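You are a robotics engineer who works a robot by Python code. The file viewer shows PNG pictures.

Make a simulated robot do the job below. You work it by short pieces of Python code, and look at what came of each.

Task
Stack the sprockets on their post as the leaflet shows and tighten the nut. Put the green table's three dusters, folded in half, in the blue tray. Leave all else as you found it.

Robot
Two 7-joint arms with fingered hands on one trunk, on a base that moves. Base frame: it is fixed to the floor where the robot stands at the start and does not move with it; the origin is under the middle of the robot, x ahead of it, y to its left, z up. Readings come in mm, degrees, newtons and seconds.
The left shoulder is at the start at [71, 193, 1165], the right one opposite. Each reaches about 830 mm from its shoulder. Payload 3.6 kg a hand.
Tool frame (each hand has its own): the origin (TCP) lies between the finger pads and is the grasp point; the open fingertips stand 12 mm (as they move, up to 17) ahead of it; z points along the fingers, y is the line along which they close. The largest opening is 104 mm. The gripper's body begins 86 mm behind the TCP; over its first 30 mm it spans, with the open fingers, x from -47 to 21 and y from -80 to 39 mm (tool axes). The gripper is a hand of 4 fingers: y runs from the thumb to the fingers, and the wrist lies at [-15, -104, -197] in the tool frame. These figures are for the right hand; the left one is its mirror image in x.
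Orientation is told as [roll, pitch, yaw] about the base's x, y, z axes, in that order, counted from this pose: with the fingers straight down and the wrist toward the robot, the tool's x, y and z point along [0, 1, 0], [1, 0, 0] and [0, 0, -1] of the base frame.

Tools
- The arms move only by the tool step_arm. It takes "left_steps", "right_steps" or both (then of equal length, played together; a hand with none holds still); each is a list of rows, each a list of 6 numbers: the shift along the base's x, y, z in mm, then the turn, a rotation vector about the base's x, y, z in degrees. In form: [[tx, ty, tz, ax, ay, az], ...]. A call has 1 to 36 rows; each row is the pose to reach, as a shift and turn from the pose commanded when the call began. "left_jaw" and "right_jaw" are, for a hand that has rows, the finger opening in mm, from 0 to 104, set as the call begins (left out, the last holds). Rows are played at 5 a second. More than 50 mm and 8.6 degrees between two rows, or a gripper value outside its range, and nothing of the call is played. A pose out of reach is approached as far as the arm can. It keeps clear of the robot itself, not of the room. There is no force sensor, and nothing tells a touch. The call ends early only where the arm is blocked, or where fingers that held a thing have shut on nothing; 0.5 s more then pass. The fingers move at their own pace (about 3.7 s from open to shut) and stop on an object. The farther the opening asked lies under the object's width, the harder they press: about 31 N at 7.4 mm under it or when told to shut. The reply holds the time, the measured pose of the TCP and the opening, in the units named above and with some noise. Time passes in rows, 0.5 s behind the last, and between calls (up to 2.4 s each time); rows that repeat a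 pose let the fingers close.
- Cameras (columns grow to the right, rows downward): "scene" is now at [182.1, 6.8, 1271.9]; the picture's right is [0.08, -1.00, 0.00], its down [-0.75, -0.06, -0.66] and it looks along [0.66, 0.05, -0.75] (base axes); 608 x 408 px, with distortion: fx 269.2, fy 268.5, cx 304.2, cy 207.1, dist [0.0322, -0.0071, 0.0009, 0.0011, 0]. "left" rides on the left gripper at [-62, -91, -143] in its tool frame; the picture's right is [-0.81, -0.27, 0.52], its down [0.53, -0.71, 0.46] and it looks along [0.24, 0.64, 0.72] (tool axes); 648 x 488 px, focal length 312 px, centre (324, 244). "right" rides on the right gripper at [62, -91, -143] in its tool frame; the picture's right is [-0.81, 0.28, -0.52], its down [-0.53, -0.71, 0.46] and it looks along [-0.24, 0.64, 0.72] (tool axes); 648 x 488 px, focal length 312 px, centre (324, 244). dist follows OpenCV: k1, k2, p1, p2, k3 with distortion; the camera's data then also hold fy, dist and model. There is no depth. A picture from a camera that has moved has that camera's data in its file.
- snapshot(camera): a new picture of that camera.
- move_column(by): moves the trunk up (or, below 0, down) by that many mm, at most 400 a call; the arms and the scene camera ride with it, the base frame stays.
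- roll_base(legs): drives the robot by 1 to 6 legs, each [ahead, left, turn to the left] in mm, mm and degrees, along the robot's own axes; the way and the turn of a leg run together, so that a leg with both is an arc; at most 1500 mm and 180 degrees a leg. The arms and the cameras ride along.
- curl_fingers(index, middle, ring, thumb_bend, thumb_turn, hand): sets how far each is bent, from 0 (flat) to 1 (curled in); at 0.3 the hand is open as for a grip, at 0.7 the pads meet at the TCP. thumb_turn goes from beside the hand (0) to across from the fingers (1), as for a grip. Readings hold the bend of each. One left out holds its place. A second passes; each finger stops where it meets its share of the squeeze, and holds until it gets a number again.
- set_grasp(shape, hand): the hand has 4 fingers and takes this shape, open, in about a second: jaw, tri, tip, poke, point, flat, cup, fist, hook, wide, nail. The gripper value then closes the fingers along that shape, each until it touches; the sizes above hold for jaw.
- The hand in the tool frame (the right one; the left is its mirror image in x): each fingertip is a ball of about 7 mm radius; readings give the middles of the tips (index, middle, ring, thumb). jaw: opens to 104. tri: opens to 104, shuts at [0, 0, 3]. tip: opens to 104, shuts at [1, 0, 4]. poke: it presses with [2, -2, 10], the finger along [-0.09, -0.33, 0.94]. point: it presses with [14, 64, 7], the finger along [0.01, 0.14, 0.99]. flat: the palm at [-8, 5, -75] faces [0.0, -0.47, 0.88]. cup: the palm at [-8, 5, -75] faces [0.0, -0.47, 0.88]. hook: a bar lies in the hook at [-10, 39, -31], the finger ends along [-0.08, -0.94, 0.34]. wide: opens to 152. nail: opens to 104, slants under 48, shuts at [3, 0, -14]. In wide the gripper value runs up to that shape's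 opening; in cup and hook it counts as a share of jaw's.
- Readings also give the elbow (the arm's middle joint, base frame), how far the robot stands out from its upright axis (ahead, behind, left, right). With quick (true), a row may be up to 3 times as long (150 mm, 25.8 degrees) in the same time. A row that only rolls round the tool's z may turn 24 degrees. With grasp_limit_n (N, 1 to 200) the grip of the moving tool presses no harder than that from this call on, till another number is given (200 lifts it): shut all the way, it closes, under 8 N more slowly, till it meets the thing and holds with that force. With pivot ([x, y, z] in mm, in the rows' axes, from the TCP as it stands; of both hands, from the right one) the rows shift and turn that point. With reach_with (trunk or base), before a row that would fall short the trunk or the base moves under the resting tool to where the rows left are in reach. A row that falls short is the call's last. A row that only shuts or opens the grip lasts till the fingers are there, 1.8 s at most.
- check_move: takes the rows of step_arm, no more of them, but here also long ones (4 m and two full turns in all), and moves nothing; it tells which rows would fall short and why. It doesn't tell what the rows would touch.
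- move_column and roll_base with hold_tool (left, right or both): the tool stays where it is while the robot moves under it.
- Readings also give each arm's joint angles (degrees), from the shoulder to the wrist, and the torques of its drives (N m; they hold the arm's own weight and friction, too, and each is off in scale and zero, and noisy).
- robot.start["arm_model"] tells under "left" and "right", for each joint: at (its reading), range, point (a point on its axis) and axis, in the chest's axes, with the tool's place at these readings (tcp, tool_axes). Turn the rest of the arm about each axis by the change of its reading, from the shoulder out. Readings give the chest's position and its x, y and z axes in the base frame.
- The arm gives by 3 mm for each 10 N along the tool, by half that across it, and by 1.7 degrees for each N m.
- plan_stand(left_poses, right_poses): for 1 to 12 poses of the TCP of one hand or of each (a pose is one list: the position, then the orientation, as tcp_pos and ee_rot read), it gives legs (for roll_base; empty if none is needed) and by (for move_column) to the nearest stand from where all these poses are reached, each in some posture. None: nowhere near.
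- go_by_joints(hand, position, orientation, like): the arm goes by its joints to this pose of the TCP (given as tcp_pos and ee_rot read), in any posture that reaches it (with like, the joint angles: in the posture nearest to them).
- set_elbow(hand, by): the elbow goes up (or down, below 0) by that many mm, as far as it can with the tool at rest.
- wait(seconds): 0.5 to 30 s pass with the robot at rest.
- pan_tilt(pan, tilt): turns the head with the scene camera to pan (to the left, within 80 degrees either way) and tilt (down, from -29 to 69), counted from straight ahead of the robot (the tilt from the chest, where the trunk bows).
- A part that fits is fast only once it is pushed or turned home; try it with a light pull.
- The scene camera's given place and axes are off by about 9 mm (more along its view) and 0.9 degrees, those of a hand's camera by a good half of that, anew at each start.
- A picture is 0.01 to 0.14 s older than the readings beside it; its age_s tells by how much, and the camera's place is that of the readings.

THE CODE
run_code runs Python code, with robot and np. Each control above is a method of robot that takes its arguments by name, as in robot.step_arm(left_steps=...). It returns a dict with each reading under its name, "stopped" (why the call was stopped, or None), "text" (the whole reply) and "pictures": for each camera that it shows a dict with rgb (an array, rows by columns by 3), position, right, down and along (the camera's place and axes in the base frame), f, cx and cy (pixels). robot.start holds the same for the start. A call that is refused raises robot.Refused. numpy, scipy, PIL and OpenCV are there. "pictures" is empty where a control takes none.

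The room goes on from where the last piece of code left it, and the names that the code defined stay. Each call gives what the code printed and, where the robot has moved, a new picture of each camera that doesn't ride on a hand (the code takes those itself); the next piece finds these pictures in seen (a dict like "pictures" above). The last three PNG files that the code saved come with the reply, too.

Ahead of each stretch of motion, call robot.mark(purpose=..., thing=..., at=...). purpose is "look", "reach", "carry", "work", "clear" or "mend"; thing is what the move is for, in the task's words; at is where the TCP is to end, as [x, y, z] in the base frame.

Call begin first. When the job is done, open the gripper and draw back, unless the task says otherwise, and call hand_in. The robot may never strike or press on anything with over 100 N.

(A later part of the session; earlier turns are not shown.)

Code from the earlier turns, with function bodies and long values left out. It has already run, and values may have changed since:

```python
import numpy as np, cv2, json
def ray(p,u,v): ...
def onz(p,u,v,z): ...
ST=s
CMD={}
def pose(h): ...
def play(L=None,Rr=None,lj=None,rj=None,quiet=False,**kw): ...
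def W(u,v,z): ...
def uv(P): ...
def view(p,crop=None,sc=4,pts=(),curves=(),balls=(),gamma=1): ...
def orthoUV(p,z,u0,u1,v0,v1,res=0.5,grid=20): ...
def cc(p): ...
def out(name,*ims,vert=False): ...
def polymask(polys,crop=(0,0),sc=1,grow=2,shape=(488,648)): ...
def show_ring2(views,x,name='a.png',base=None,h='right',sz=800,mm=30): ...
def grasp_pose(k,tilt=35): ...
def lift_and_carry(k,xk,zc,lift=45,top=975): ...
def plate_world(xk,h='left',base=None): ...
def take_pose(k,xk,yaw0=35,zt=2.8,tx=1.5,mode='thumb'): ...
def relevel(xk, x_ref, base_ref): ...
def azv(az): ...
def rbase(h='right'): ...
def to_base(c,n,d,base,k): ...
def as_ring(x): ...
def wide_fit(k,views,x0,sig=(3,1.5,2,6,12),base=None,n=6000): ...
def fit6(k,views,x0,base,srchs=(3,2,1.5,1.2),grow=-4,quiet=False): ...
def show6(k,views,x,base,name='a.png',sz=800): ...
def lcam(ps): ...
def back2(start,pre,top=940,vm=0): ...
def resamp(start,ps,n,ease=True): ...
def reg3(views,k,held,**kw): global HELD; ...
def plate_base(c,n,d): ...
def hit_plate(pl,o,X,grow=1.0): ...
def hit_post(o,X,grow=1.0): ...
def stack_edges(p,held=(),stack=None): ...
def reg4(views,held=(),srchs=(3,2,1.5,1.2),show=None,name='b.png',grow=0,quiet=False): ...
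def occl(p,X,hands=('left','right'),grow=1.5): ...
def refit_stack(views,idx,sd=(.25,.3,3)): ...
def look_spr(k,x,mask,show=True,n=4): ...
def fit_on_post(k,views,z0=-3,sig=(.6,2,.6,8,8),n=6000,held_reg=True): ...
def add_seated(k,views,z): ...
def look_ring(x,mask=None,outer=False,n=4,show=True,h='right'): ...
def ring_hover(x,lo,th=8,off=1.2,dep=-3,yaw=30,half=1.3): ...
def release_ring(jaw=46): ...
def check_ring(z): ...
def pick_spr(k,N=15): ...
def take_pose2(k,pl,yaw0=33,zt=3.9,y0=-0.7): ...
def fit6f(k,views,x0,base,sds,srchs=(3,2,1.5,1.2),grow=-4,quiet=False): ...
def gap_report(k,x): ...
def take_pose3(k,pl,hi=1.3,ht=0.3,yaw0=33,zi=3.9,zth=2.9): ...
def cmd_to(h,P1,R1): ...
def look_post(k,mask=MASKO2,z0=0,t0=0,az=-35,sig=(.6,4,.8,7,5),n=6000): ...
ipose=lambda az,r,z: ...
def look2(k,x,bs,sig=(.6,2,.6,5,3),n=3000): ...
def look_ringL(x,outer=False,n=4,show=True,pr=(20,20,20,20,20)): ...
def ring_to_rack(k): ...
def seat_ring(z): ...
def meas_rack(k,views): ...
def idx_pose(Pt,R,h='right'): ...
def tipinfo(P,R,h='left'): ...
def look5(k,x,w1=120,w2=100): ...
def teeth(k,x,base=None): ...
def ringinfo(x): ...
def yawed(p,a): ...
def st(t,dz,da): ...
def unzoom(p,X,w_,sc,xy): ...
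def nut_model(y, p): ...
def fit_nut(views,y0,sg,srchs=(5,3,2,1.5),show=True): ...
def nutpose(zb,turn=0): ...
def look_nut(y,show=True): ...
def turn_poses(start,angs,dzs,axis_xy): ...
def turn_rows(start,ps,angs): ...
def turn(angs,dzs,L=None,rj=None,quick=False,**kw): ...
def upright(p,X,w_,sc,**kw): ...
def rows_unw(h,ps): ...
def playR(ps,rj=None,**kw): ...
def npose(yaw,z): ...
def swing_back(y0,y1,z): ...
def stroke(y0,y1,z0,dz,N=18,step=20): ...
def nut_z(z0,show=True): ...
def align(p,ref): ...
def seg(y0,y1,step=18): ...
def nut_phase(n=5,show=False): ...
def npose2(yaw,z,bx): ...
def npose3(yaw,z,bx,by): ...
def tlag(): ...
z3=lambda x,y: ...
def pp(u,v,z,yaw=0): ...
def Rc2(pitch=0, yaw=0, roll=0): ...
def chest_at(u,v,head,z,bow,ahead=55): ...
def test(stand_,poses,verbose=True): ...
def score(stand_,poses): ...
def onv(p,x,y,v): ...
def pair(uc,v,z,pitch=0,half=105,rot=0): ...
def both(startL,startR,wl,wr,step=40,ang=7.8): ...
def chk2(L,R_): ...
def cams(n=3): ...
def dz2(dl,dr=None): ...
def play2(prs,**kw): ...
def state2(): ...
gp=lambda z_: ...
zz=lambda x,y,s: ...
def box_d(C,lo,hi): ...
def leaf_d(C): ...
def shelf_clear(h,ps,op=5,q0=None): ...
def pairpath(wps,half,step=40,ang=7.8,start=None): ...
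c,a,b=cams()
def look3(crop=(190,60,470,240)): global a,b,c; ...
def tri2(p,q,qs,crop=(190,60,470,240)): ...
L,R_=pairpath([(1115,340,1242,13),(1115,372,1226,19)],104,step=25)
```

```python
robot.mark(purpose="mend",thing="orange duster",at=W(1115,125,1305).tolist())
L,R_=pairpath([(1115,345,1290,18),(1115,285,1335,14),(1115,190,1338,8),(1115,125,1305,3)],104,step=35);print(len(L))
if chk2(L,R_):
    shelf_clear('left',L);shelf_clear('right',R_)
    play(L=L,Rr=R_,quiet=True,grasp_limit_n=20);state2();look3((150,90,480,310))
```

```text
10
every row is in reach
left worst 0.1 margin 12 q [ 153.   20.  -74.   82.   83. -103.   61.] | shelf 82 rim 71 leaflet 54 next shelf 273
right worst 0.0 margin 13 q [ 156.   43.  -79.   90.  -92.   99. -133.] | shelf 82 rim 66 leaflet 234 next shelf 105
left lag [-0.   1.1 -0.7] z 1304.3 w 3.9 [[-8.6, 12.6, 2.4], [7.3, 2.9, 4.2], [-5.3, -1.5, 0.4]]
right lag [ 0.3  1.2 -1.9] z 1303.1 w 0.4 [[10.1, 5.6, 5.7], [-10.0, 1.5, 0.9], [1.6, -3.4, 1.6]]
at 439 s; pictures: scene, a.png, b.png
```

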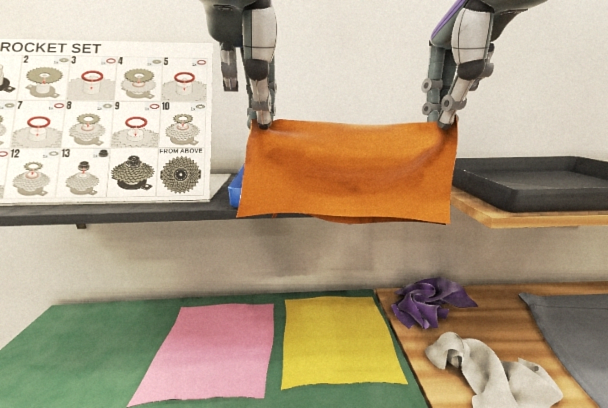

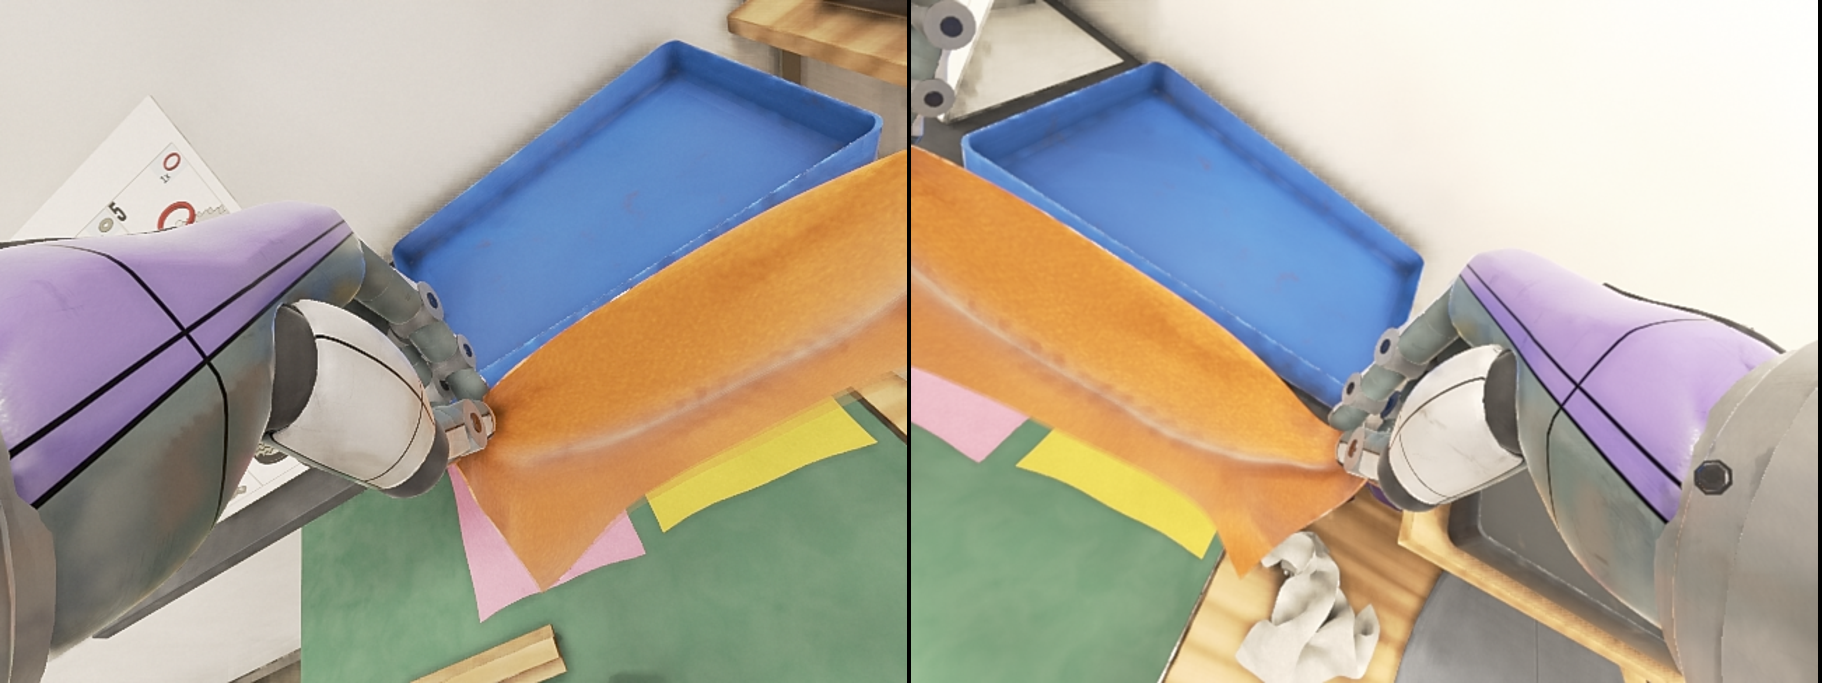

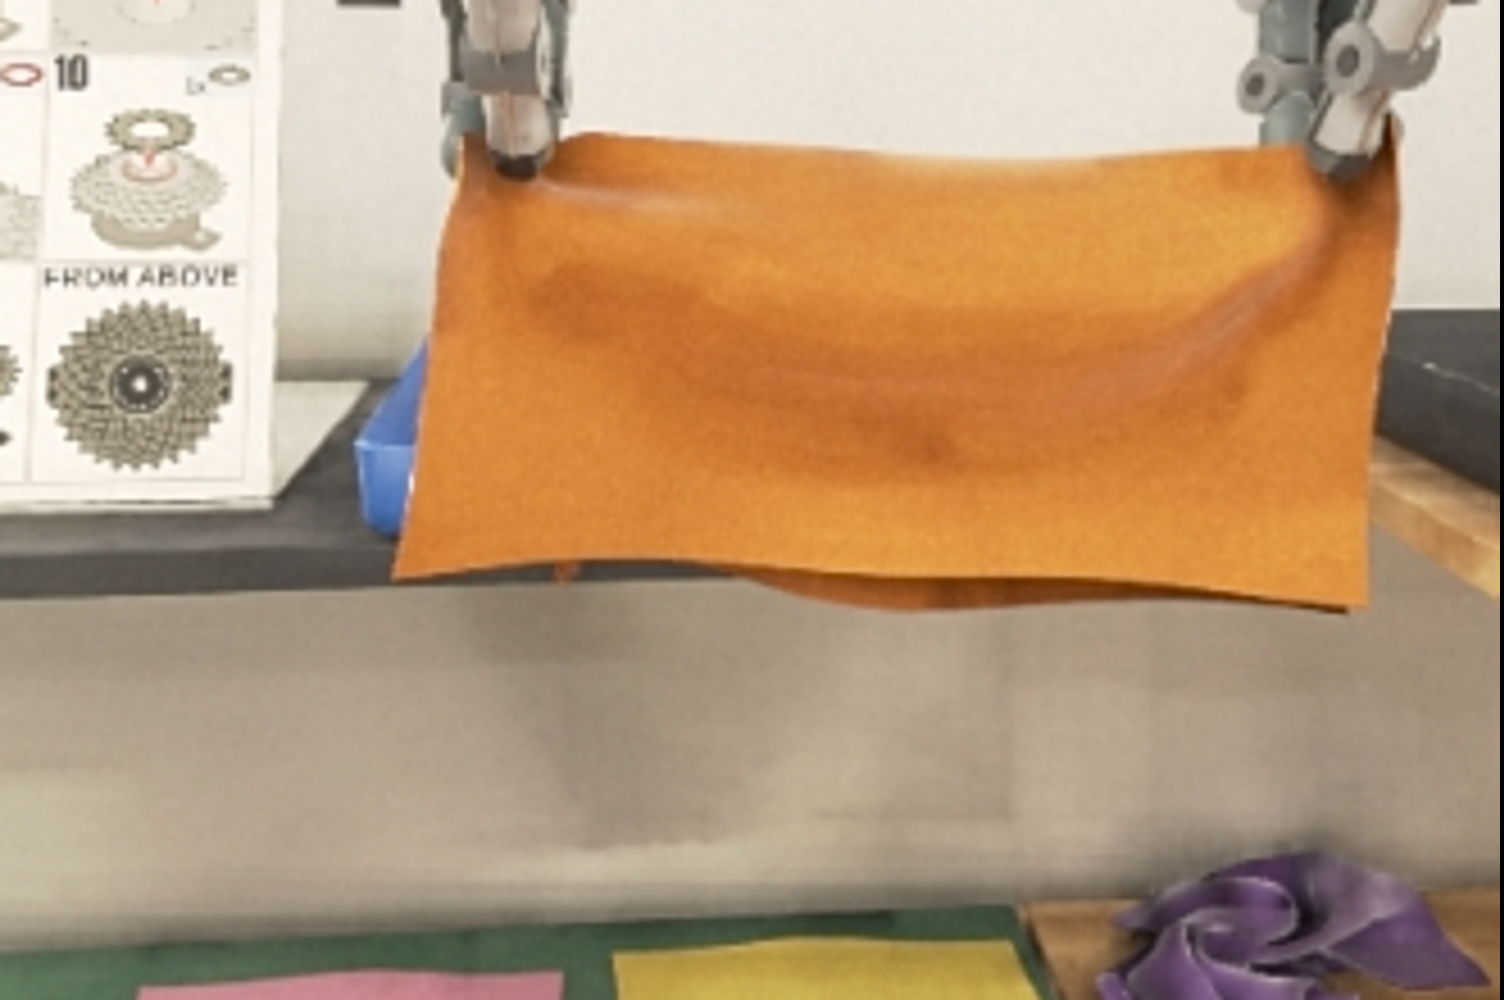

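```python
cr=(215,90,470,240);look3(cr)
Pl,Pr=pose('left')[0],pose('right')[0]
o,d=ray(cc(b),274.3,217.6)
for t in range(290,440,20):
    X=o+d*t;print(t,uv(X).round(0),np.linalg.norm(X-Pl).round(0))
```

```text
290 [1026.   81. 1206.] 109.0
310 [1025.  100. 1198.] 110.0
330 [1024.  118. 1190.] 115.0
350 [1024.  136. 1183.] 123.0
370 [1023.  155. 1175.] 133.0
390 [1022.  173. 1167.] 146.0
410 [1021.  191. 1159.] 160.0
430 [1020.  210. 1151.] 175.0
at 440 s; pictures: a.png, b.png
```

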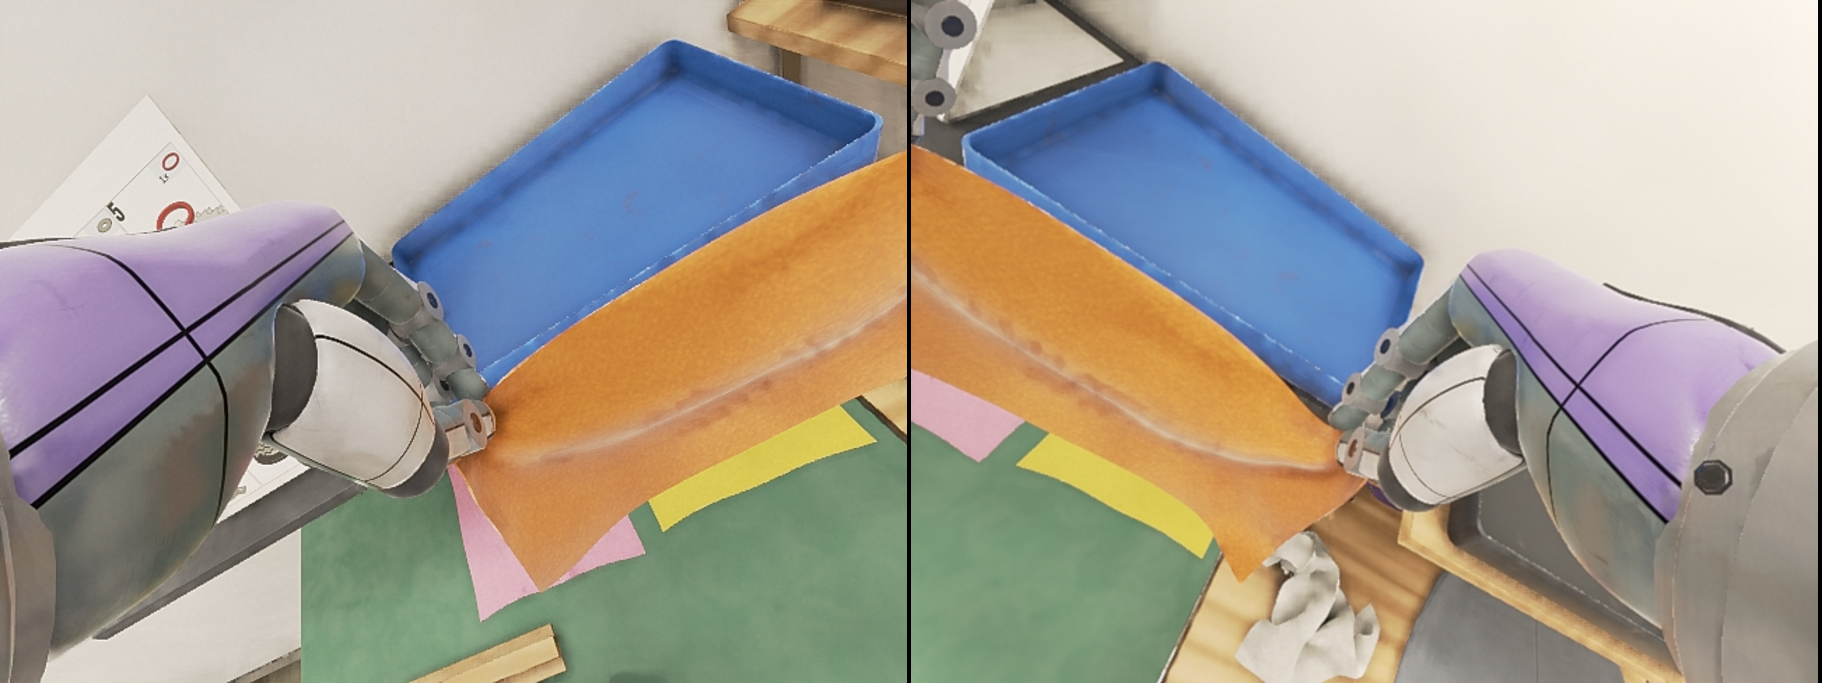

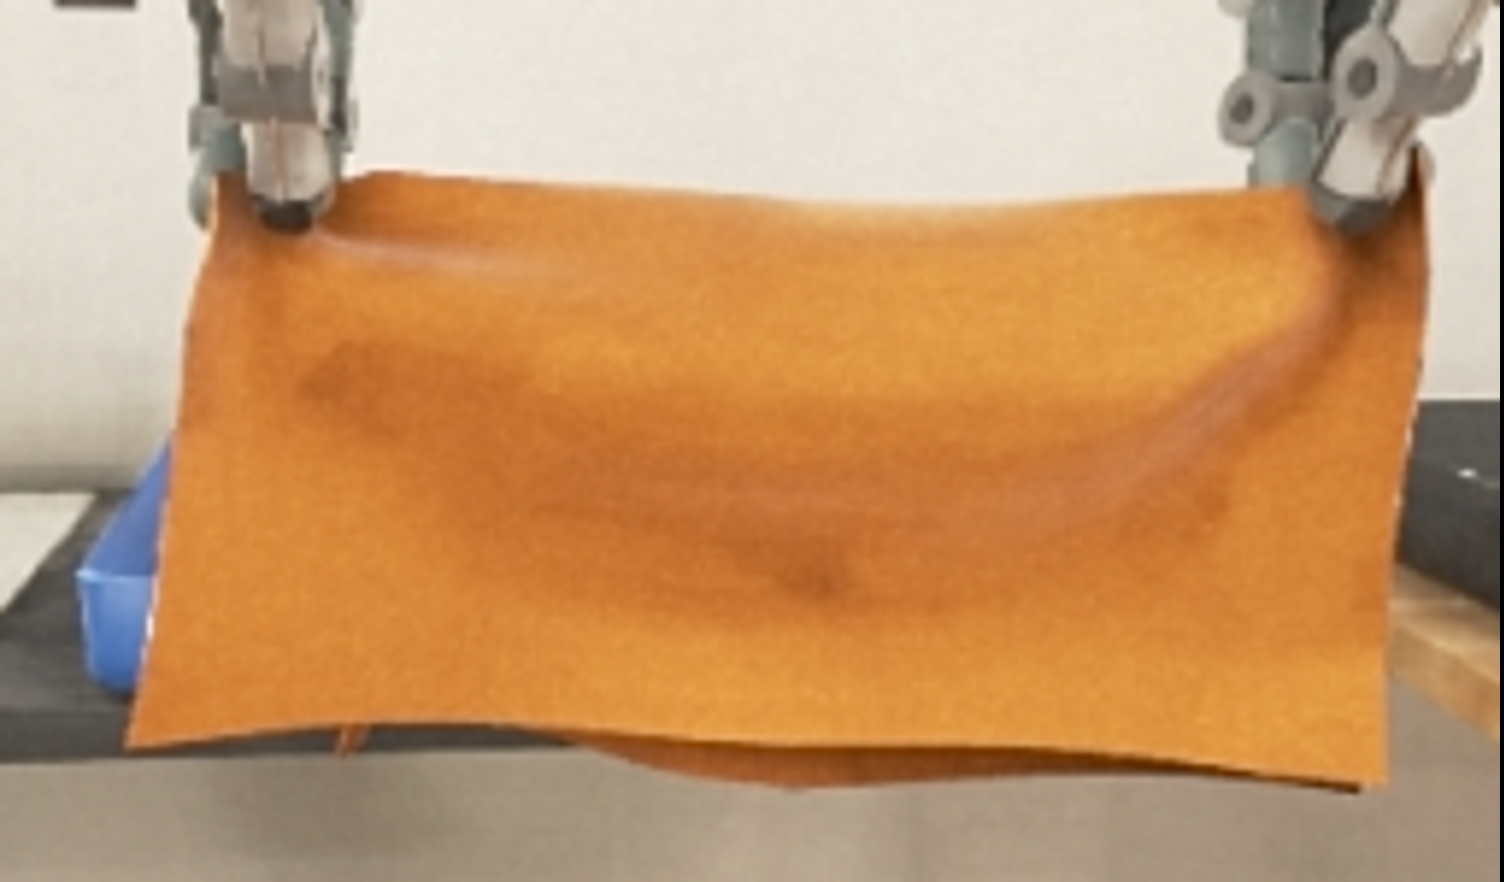

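```python
print({k:ST[k] for k in ST if k.startswith('left') and 'torq' not in k})
print({k:ST[k] for k in ST if k.startswith('right') and 'torq' not in k})
out('a.png',view(c,(270,210,400,360),6,gamma=.8),view(a,(250,210,380,360),6,gamma=.8))
```

```text
{'left_tcp_pos': [1018.7, -15.8, 1304.3], 'left_ee_rot': [0.1, -3.3, 82.1], 'left_gripper_width': 3.9, 'left_shape': 'tri', 'left_bend': [0.67, 0.71, 1.0, 0.71, 1.0], 'left_fingertips': [[-8.6, 12.6, 2.4], [7.3, 2.9, 4.2], [25.5, -4.1, -66.0], [-5.3, -1.5, 0.4]], 'left_joint angles': [154.1, 20.3, -76.3, 82.7, 84.2, -101.6, 61.3], 'left_elbow': [744.0, -182.0, 1349.0], "left joints allow a turn about the tool's z of": [110.0, -60.0]}
{'right_tcp_pos': [1225.0, -44.7, 1303.1], 'right_ee_rot': [0.2, -3.4, 81.8], 'right_gripper_width': 0.4, 'right_shape': 'tri', 'right_bend': [0.68, 0.72, 1.0, 0.69, 1.0], 'right_fingertips': [[10.1, 5.6, 5.7], [-10.0, 1.5, 0.9], [-25.1, -3.6, -66.1], [1.6, -3.4, 1.6]], 'right_joint angles': [156.5, 43.5, -80.2, 90.7, -91.5, 98.3, -132.8], 'right_elbow': [1391.0, -324.0, 1323.0], "right joints allow a turn about the tool's z of": [50.0, -30.0]}
at 440 s; pictures: a.png
```

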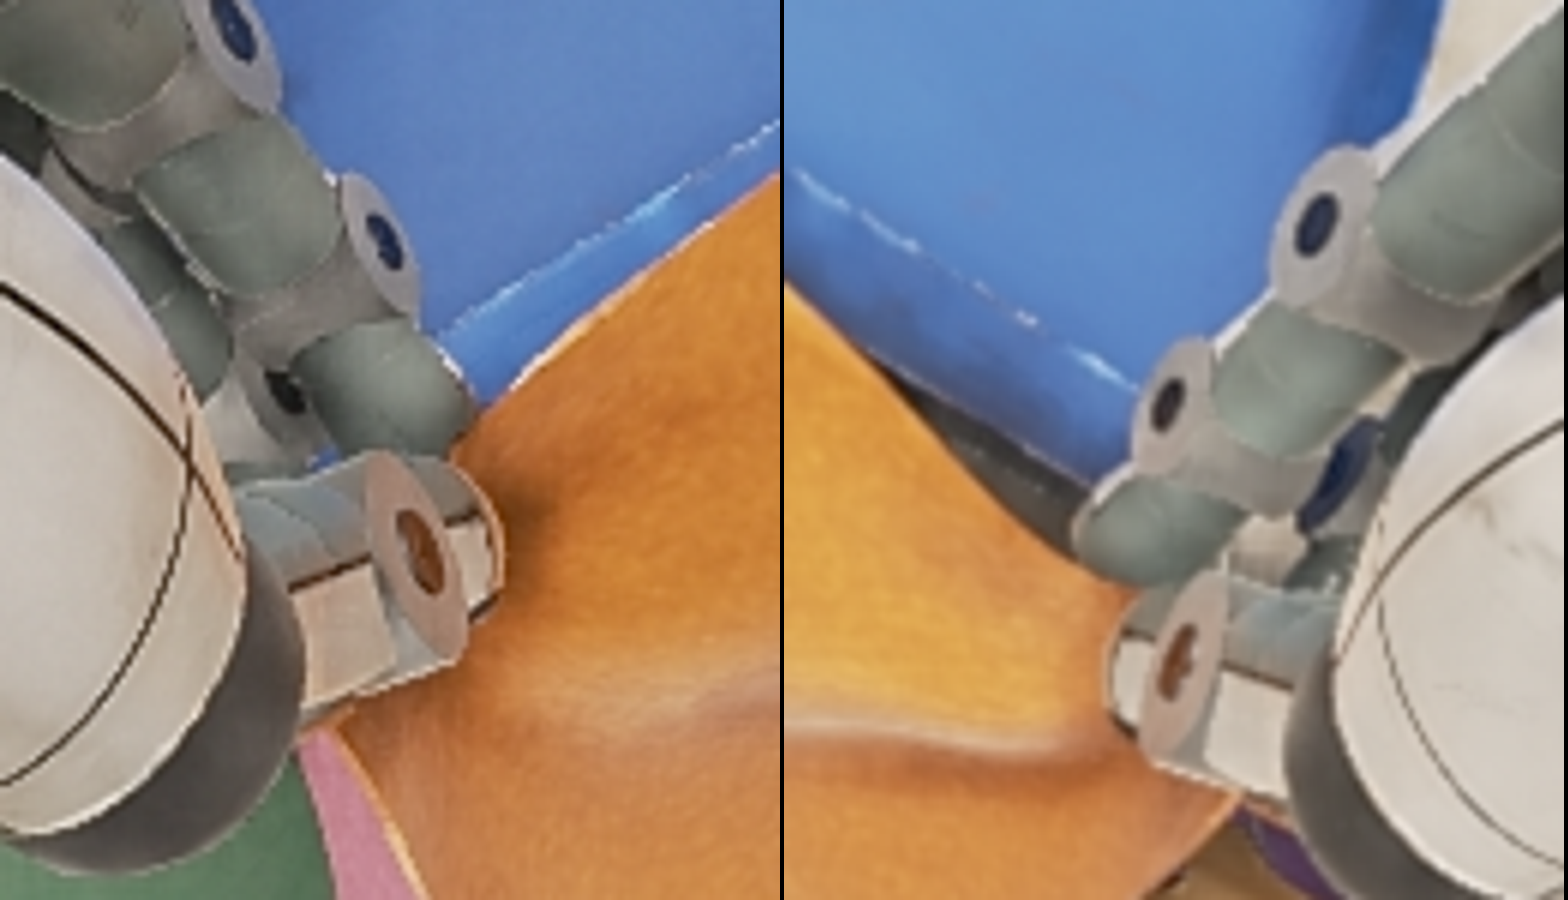

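```python
robot.mark(purpose="mend",thing="orange duster",at=W(1115,135,1258).tolist())
pl,pr=pair(1115,135,1258,0,106)
pl=(pl[0],Rc2(0,-25))
L,R_=both(CMD['left'],CMD['right'],[pl],[pr],20,7);print(len(L))
if chk2(L,R_):
    shelf_clear('left',L);shelf_clear('right',R_)
    play(L=L,Rr=R_,quiet=True,grasp_limit_n=20);state2();cr=(215,120,470,280);look3(cr)
```

```text
4
every row is in reach
left worst 0.0 margin 16 q [145.  27. -72.  86.  89. -91.  38.] | shelf 116 rim 99 leaflet 138 next shelf 313
right worst 0.0 margin 14 q [ 152.   45.  -82.   94.  -92.   96. -132.] | shelf 118 rim 102 leaflet 321 next shelf 120
left lag [0.  1.6 0. ] z 1258.0 w 3.9 [[-8.6, 12.6, 2.4], [7.3, 2.9, 4.2], [-5.3, -1.5, 0.4]]
right lag [-0.3  1.9 -1.6] z 1256.4 w 0.4 [[10.1, 5.6, 5.7], [-10.4, 3.1, 0.7], [1.6, -3.4, 1.6]]
at 442 s; pictures: scene, a.png, b.png
```

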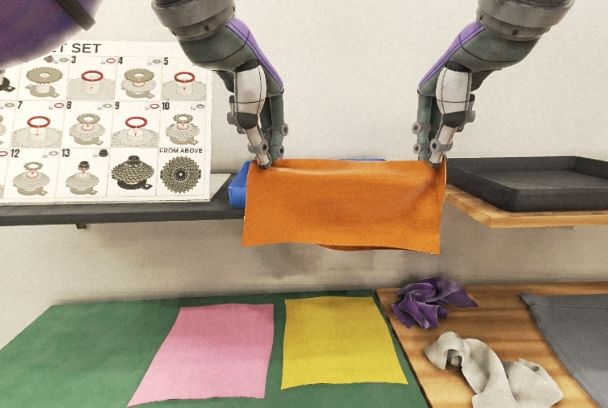

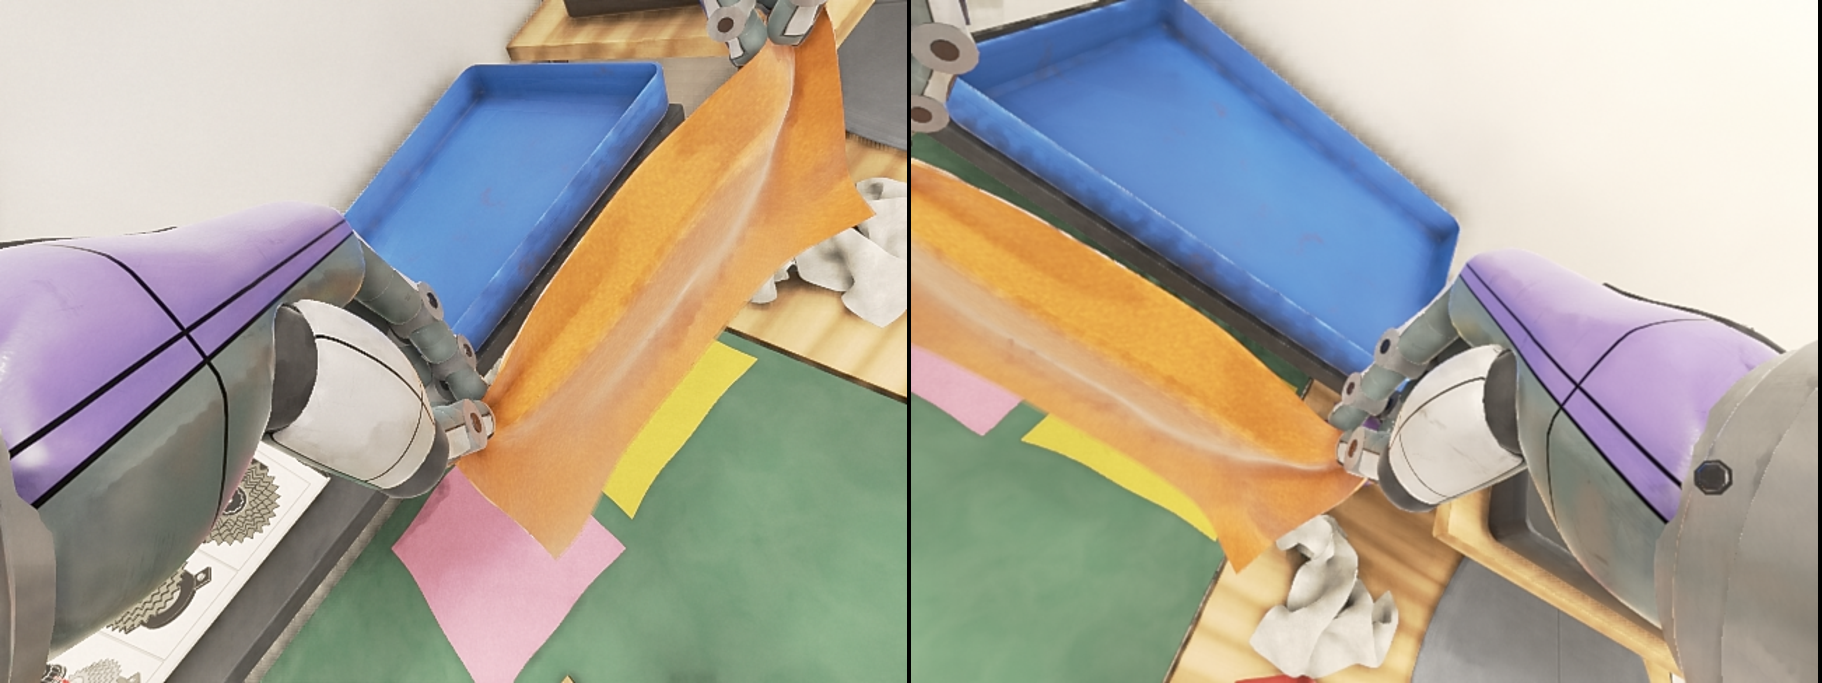

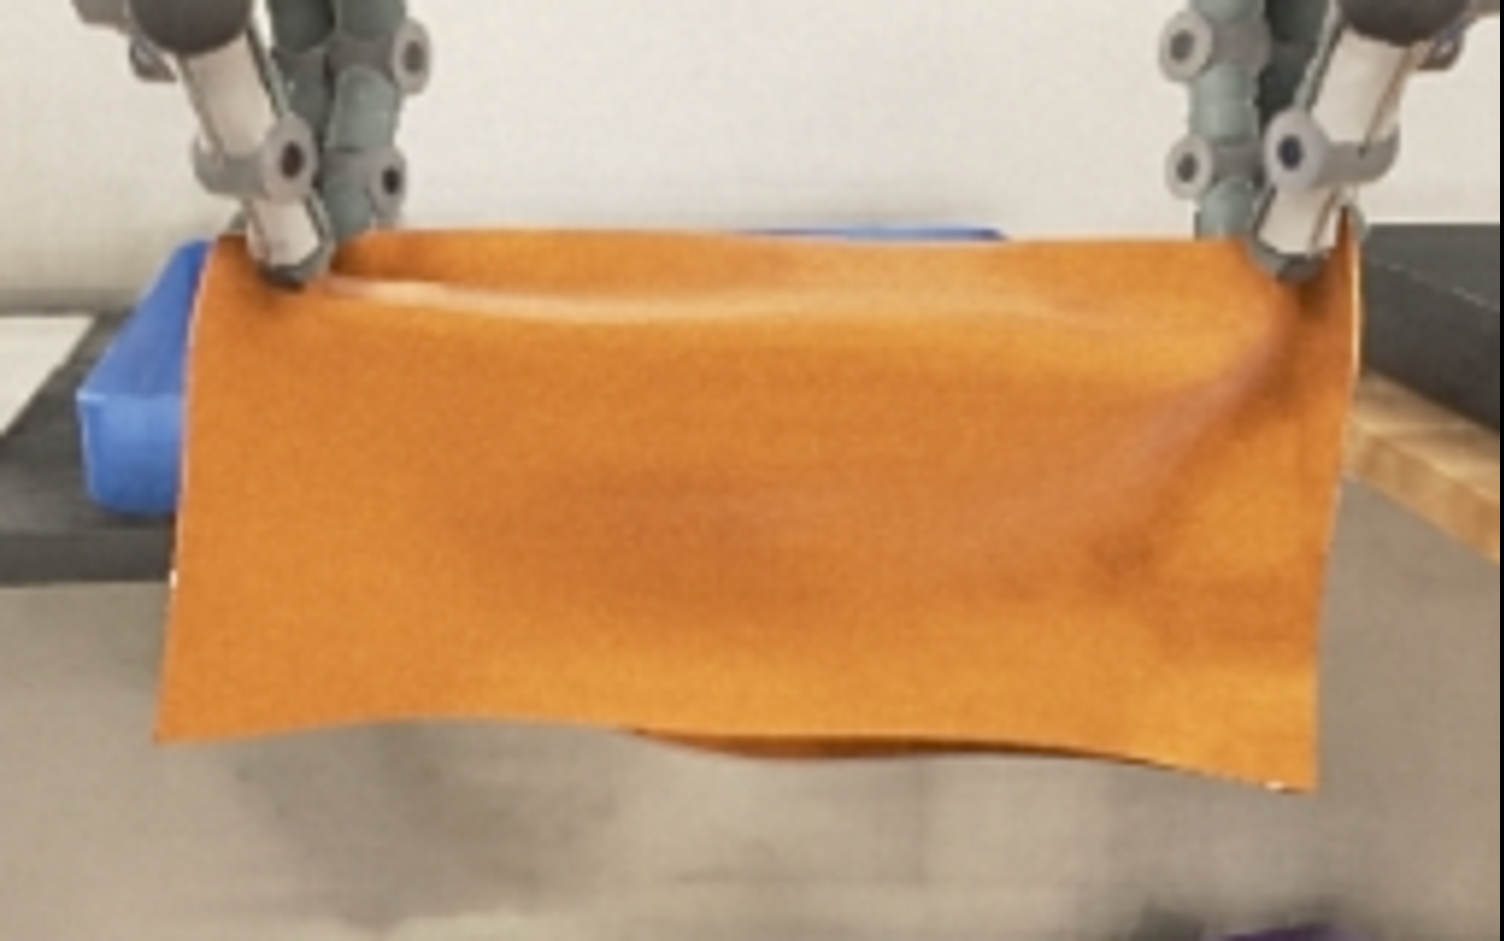

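```python
def pp(wps,half,step=30,start=None):
    prs=[]
    for w in wps:
        l,r=pair(*w[:4],half);yl=w[4] if len(w)>4 else 0;yr=w[5] if len(w)>5 else 0
        prs.append(((l[0],Rc2(w[3],yl)),(r[0],Rc2(w[3],yr))))
    sL,sR=start or (CMD['left'],CMD['right'])
    return both(sL,sR,[p[0] for p in prs],[p[1] for p in prs],step,7.5)
for yl in (-25,-15,-8):
    L,R_=pp([(1117,185,1238,0,-25),(1117,245,1230,3,-25),(1117,310,1228,7,yl)],106,22);print(len(L));chk2(L,R_);shelf_clear('left',L);shelf_clear('right',R_)
```

```text
9
every row is in reach
left worst 0.1 margin 26 q [138.   9. -75.  41.  83. -73.   9.] | shelf 56 rim 24 leaflet 50 next shelf 299
right worst 0.0 margin 20 q [ 142.   28.  -85.   56. -102.   76. -151.] | shelf 56 rim 24 leaflet 248 next shelf 86
9
every row is in reach
left worst 0.0 margin 26 q [140.   9. -78.  45.  78. -75.  22.] | shelf 56 rim 24 leaflet 53 next shelf 299
right worst 0.0 margin 20 q [ 142.   28.  -85.   56. -102.   76. -151.] | shelf 56 rim 24 leaflet 248 next shelf 86
9
every row is in reach
left worst 0.0 margin 26 q [141.   8. -80.  46.  75. -76.  31.] | shelf 56 rim 24 leaflet 56 next shelf 286
right worst 0.0 margin 20 q [ 142.   28.  -85.   56. -102.   76. -151.] | shelf 56 rim 24 leaflet 248 next shelf 86
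at 442 s; pictures: scene
```

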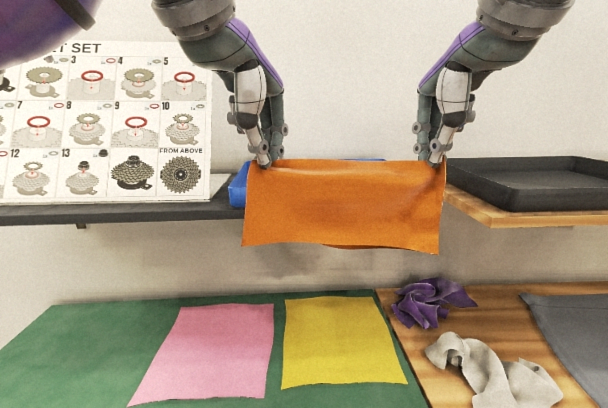

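```python
robot.mark(purpose="carry",thing="orange duster",at=W(1117,310,1228).tolist())
L,R_=pp([(1117,185,1238,0,-25),(1117,245,1230,3,-25),(1117,310,1228,7,-25)],106,22)
play(L=L,Rr=R_,quiet=True,grasp_limit_n=20);state2();cr=(215,120,470,280);look3(cr)
```

```text
left lag [-0.5  0.8 -0.8] z 1227.2 w 3.9 [[-8.6, 12.6, 2.4], [7.3, 2.9, 4.2], [-5.3, -1.5, 0.4]]
right lag [-0.3  1.4 -1.7] z 1226.3 w 0.4 [[10.1, 5.6, 5.7], [-10.4, 3.1, 0.7], [1.6, -3.4, 1.6]]
at 445 s; pictures: scene, a.png, b.png
```

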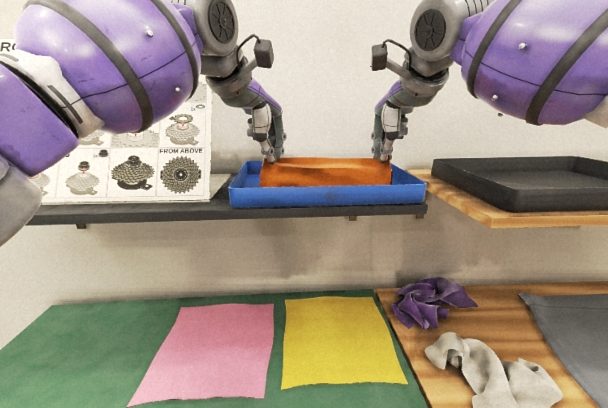

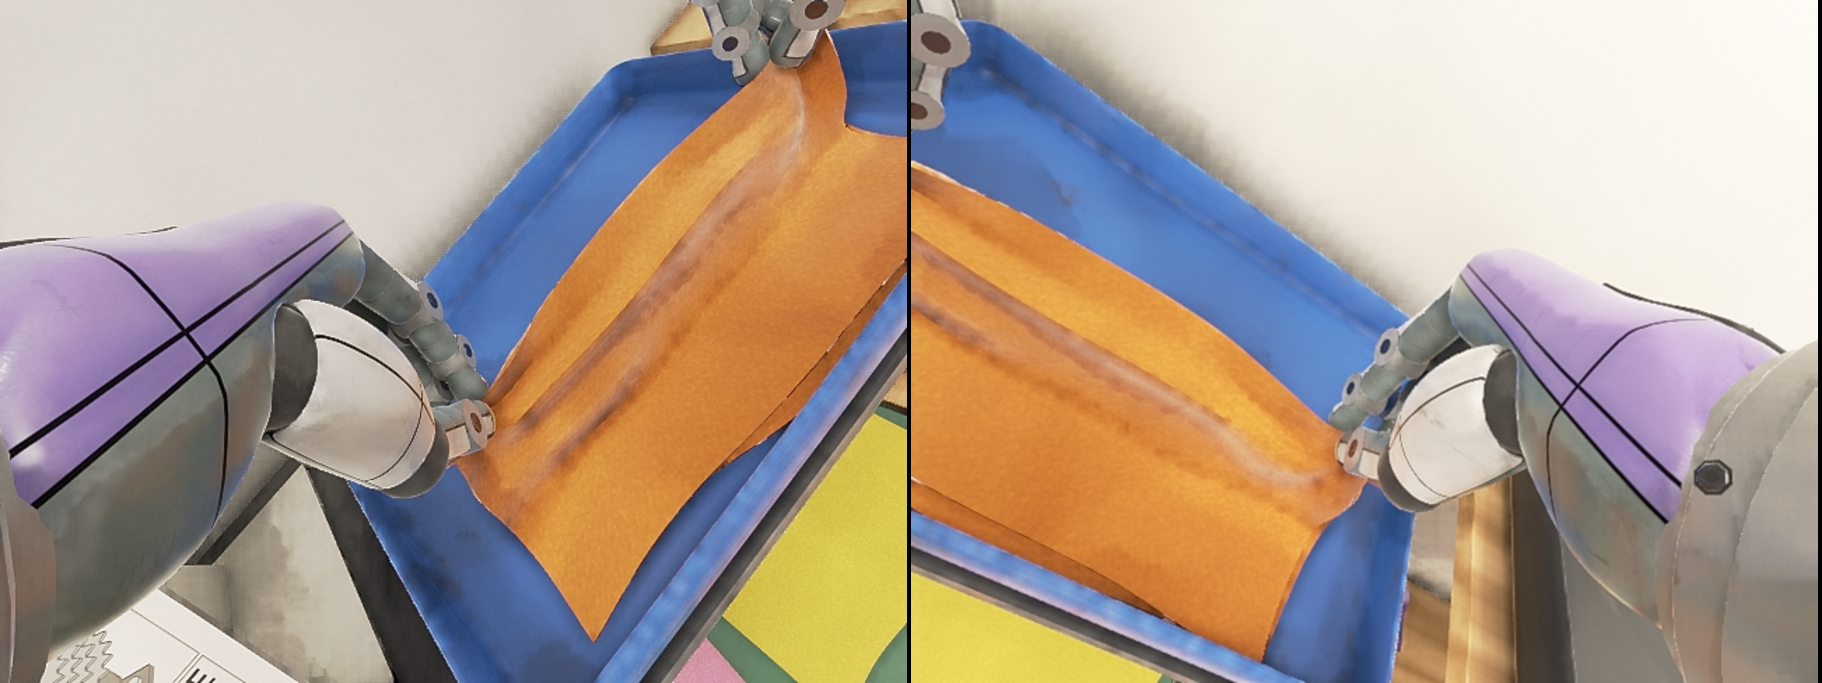

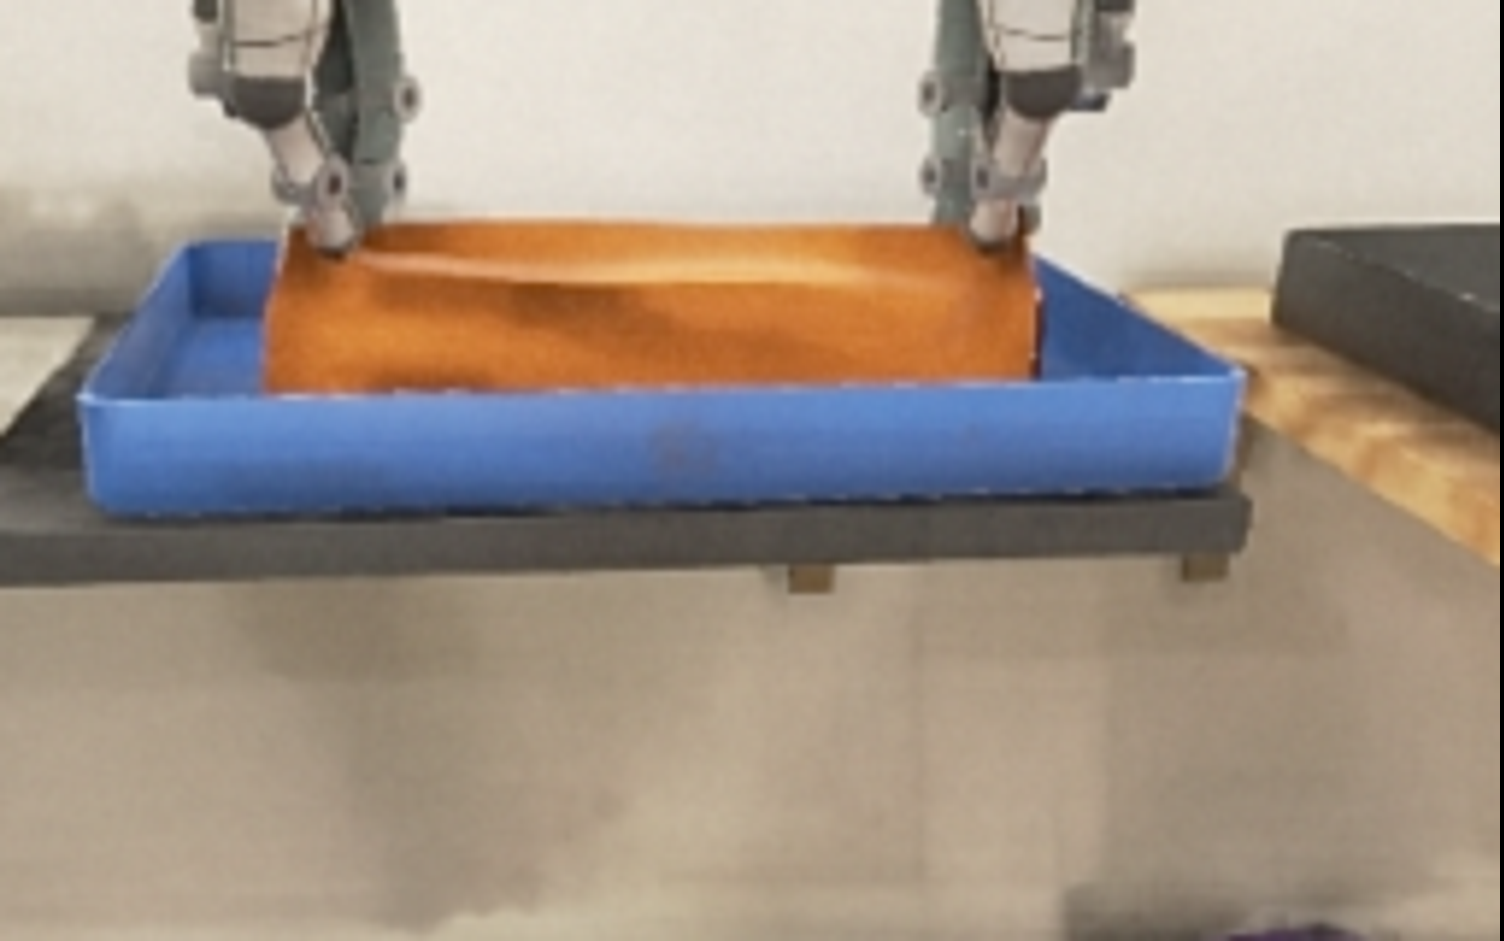

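```python
out('a.png',orthoUV(cc(c),1165,940,1290,215,470,0.4,20),orthoUV(cc(a),1165,940,1290,215,470,0.4,20))
out('b.png',view(c,(280,240,648,488),4,gamma=1.3))
```

```text
at 445 s; pictures: a.png, b.png
```

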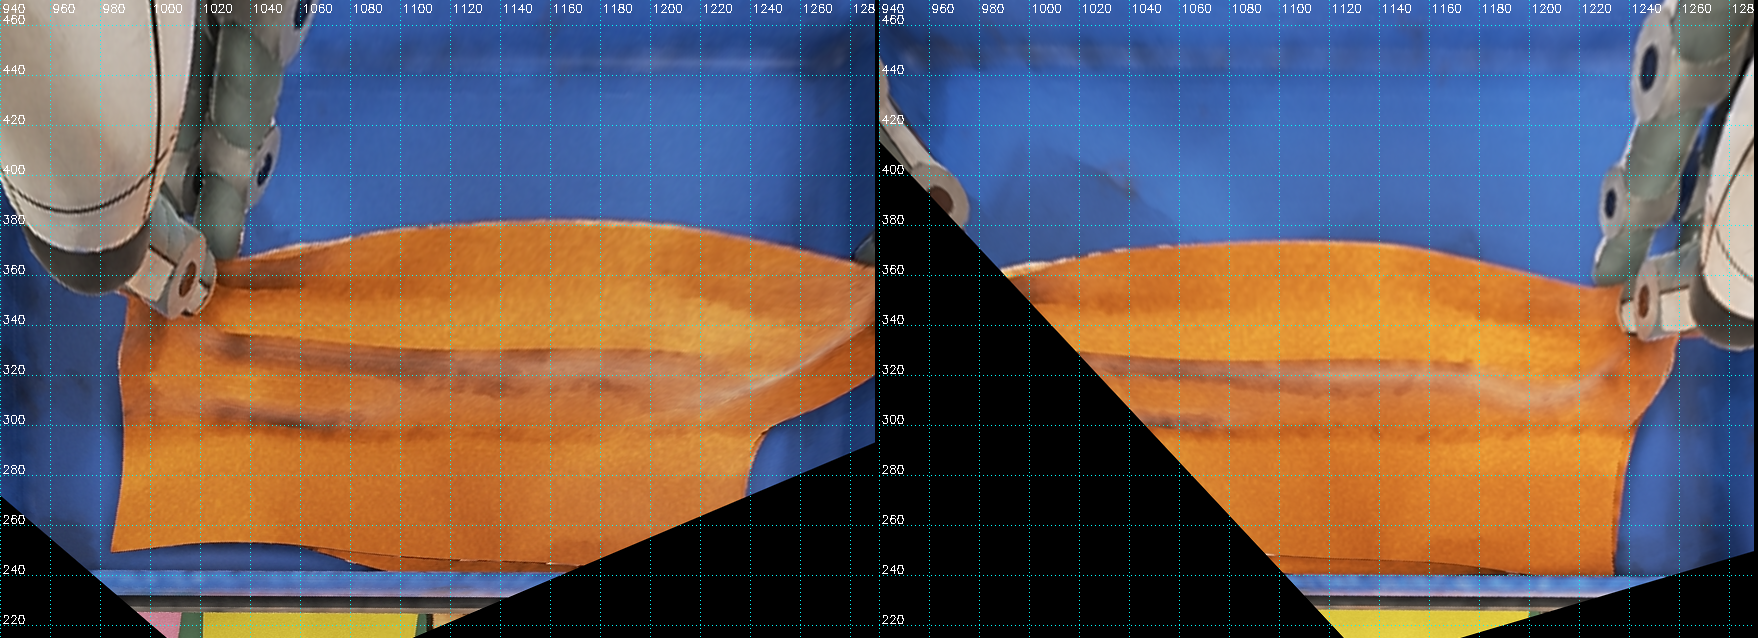

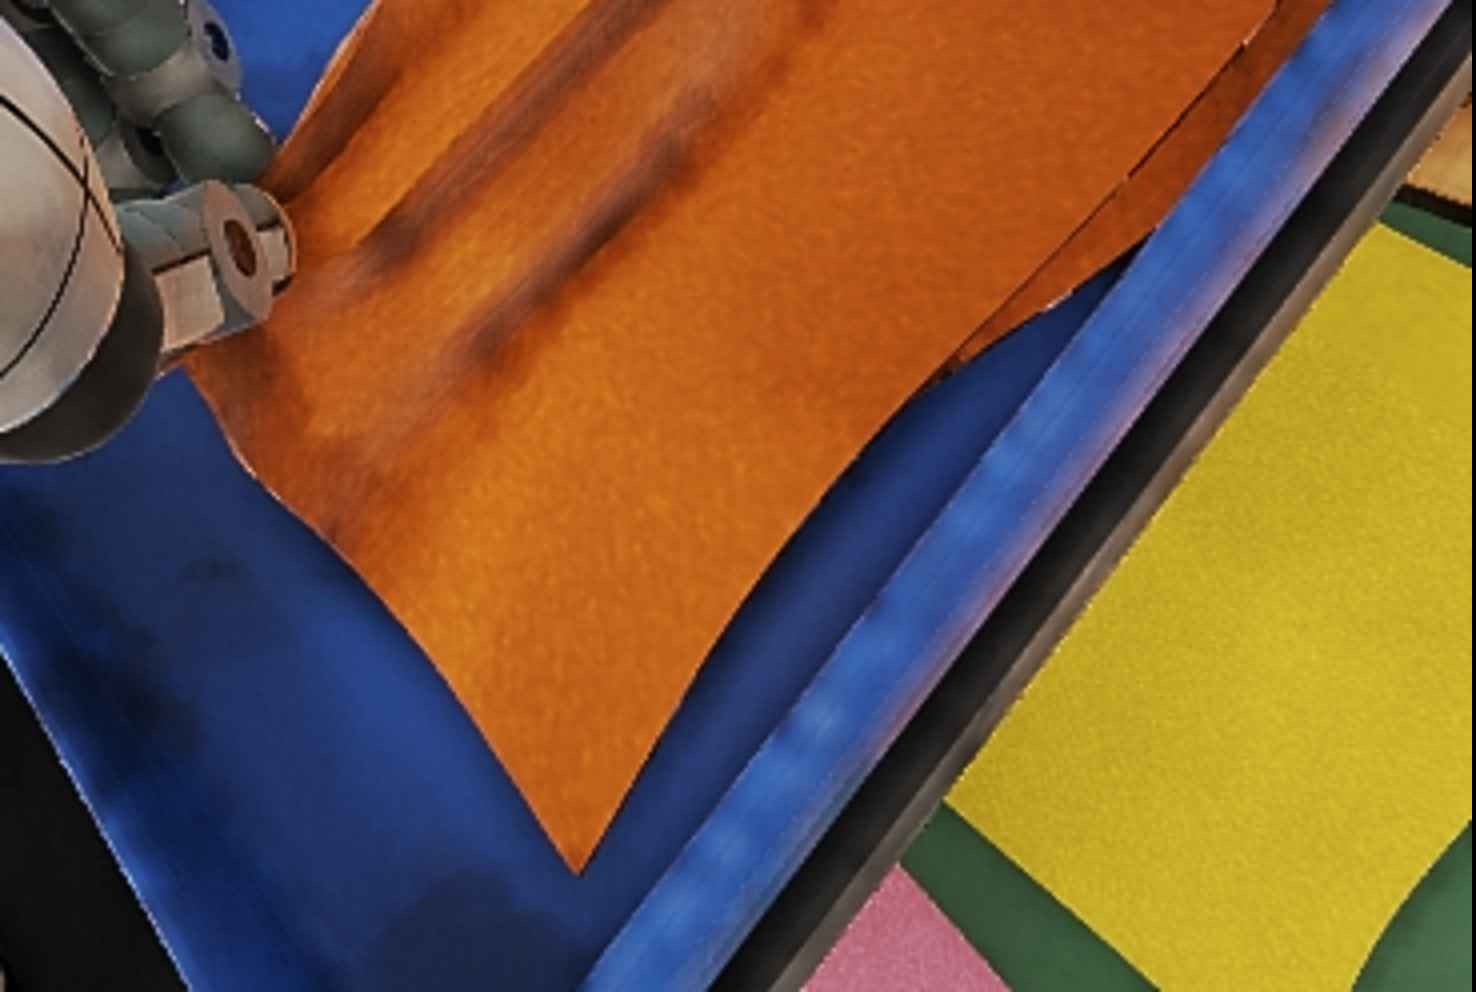

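```python
robot.mark(purpose="carry",thing="orange duster",at=W(1117,394,1184).tolist())
L,R_=pp([(1117,352,1216,12,-18),(1117,382,1198,18,-12),(1117,394,1184,21,-10)],106,18);print(len(L))
if chk2(L,R_):
    shelf_clear('left',L,30);shelf_clear('right',R_,30)
    play(L=L,Rr=R_,quiet=True,grasp_limit_n=20);state2();cr=(215,120,470,280);look3(cr)
```

```text
6
every row is in reach
left worst 0.0 margin 27 q [132.   6. -80.  38.  65. -54.  28.] | shelf 5 rim 20 leaflet 35 next shelf 267
right worst 0.0 margin 19 q [ 134.   25.  -88.   50. -112.   54. -148.] | shelf 5 rim 21 leaflet 228 next shelf 72
left lag [-0.2  0.4 -0.5] z 1183.5 w 3.9 [[-8.1, 11.4, 2.7], [7.5, 2.2, 3.1], [-5.3, -1.5, 0.4]]
right lag [-0.6  0.9 -0.8] z 1183.2 w 0.4 [[10.1, 5.6, 5.7], [-9.2, 2.2, 1.6], [1.6, -3.4, 1.6]]
at 447 s; pictures: scene, a.png, b.png
```

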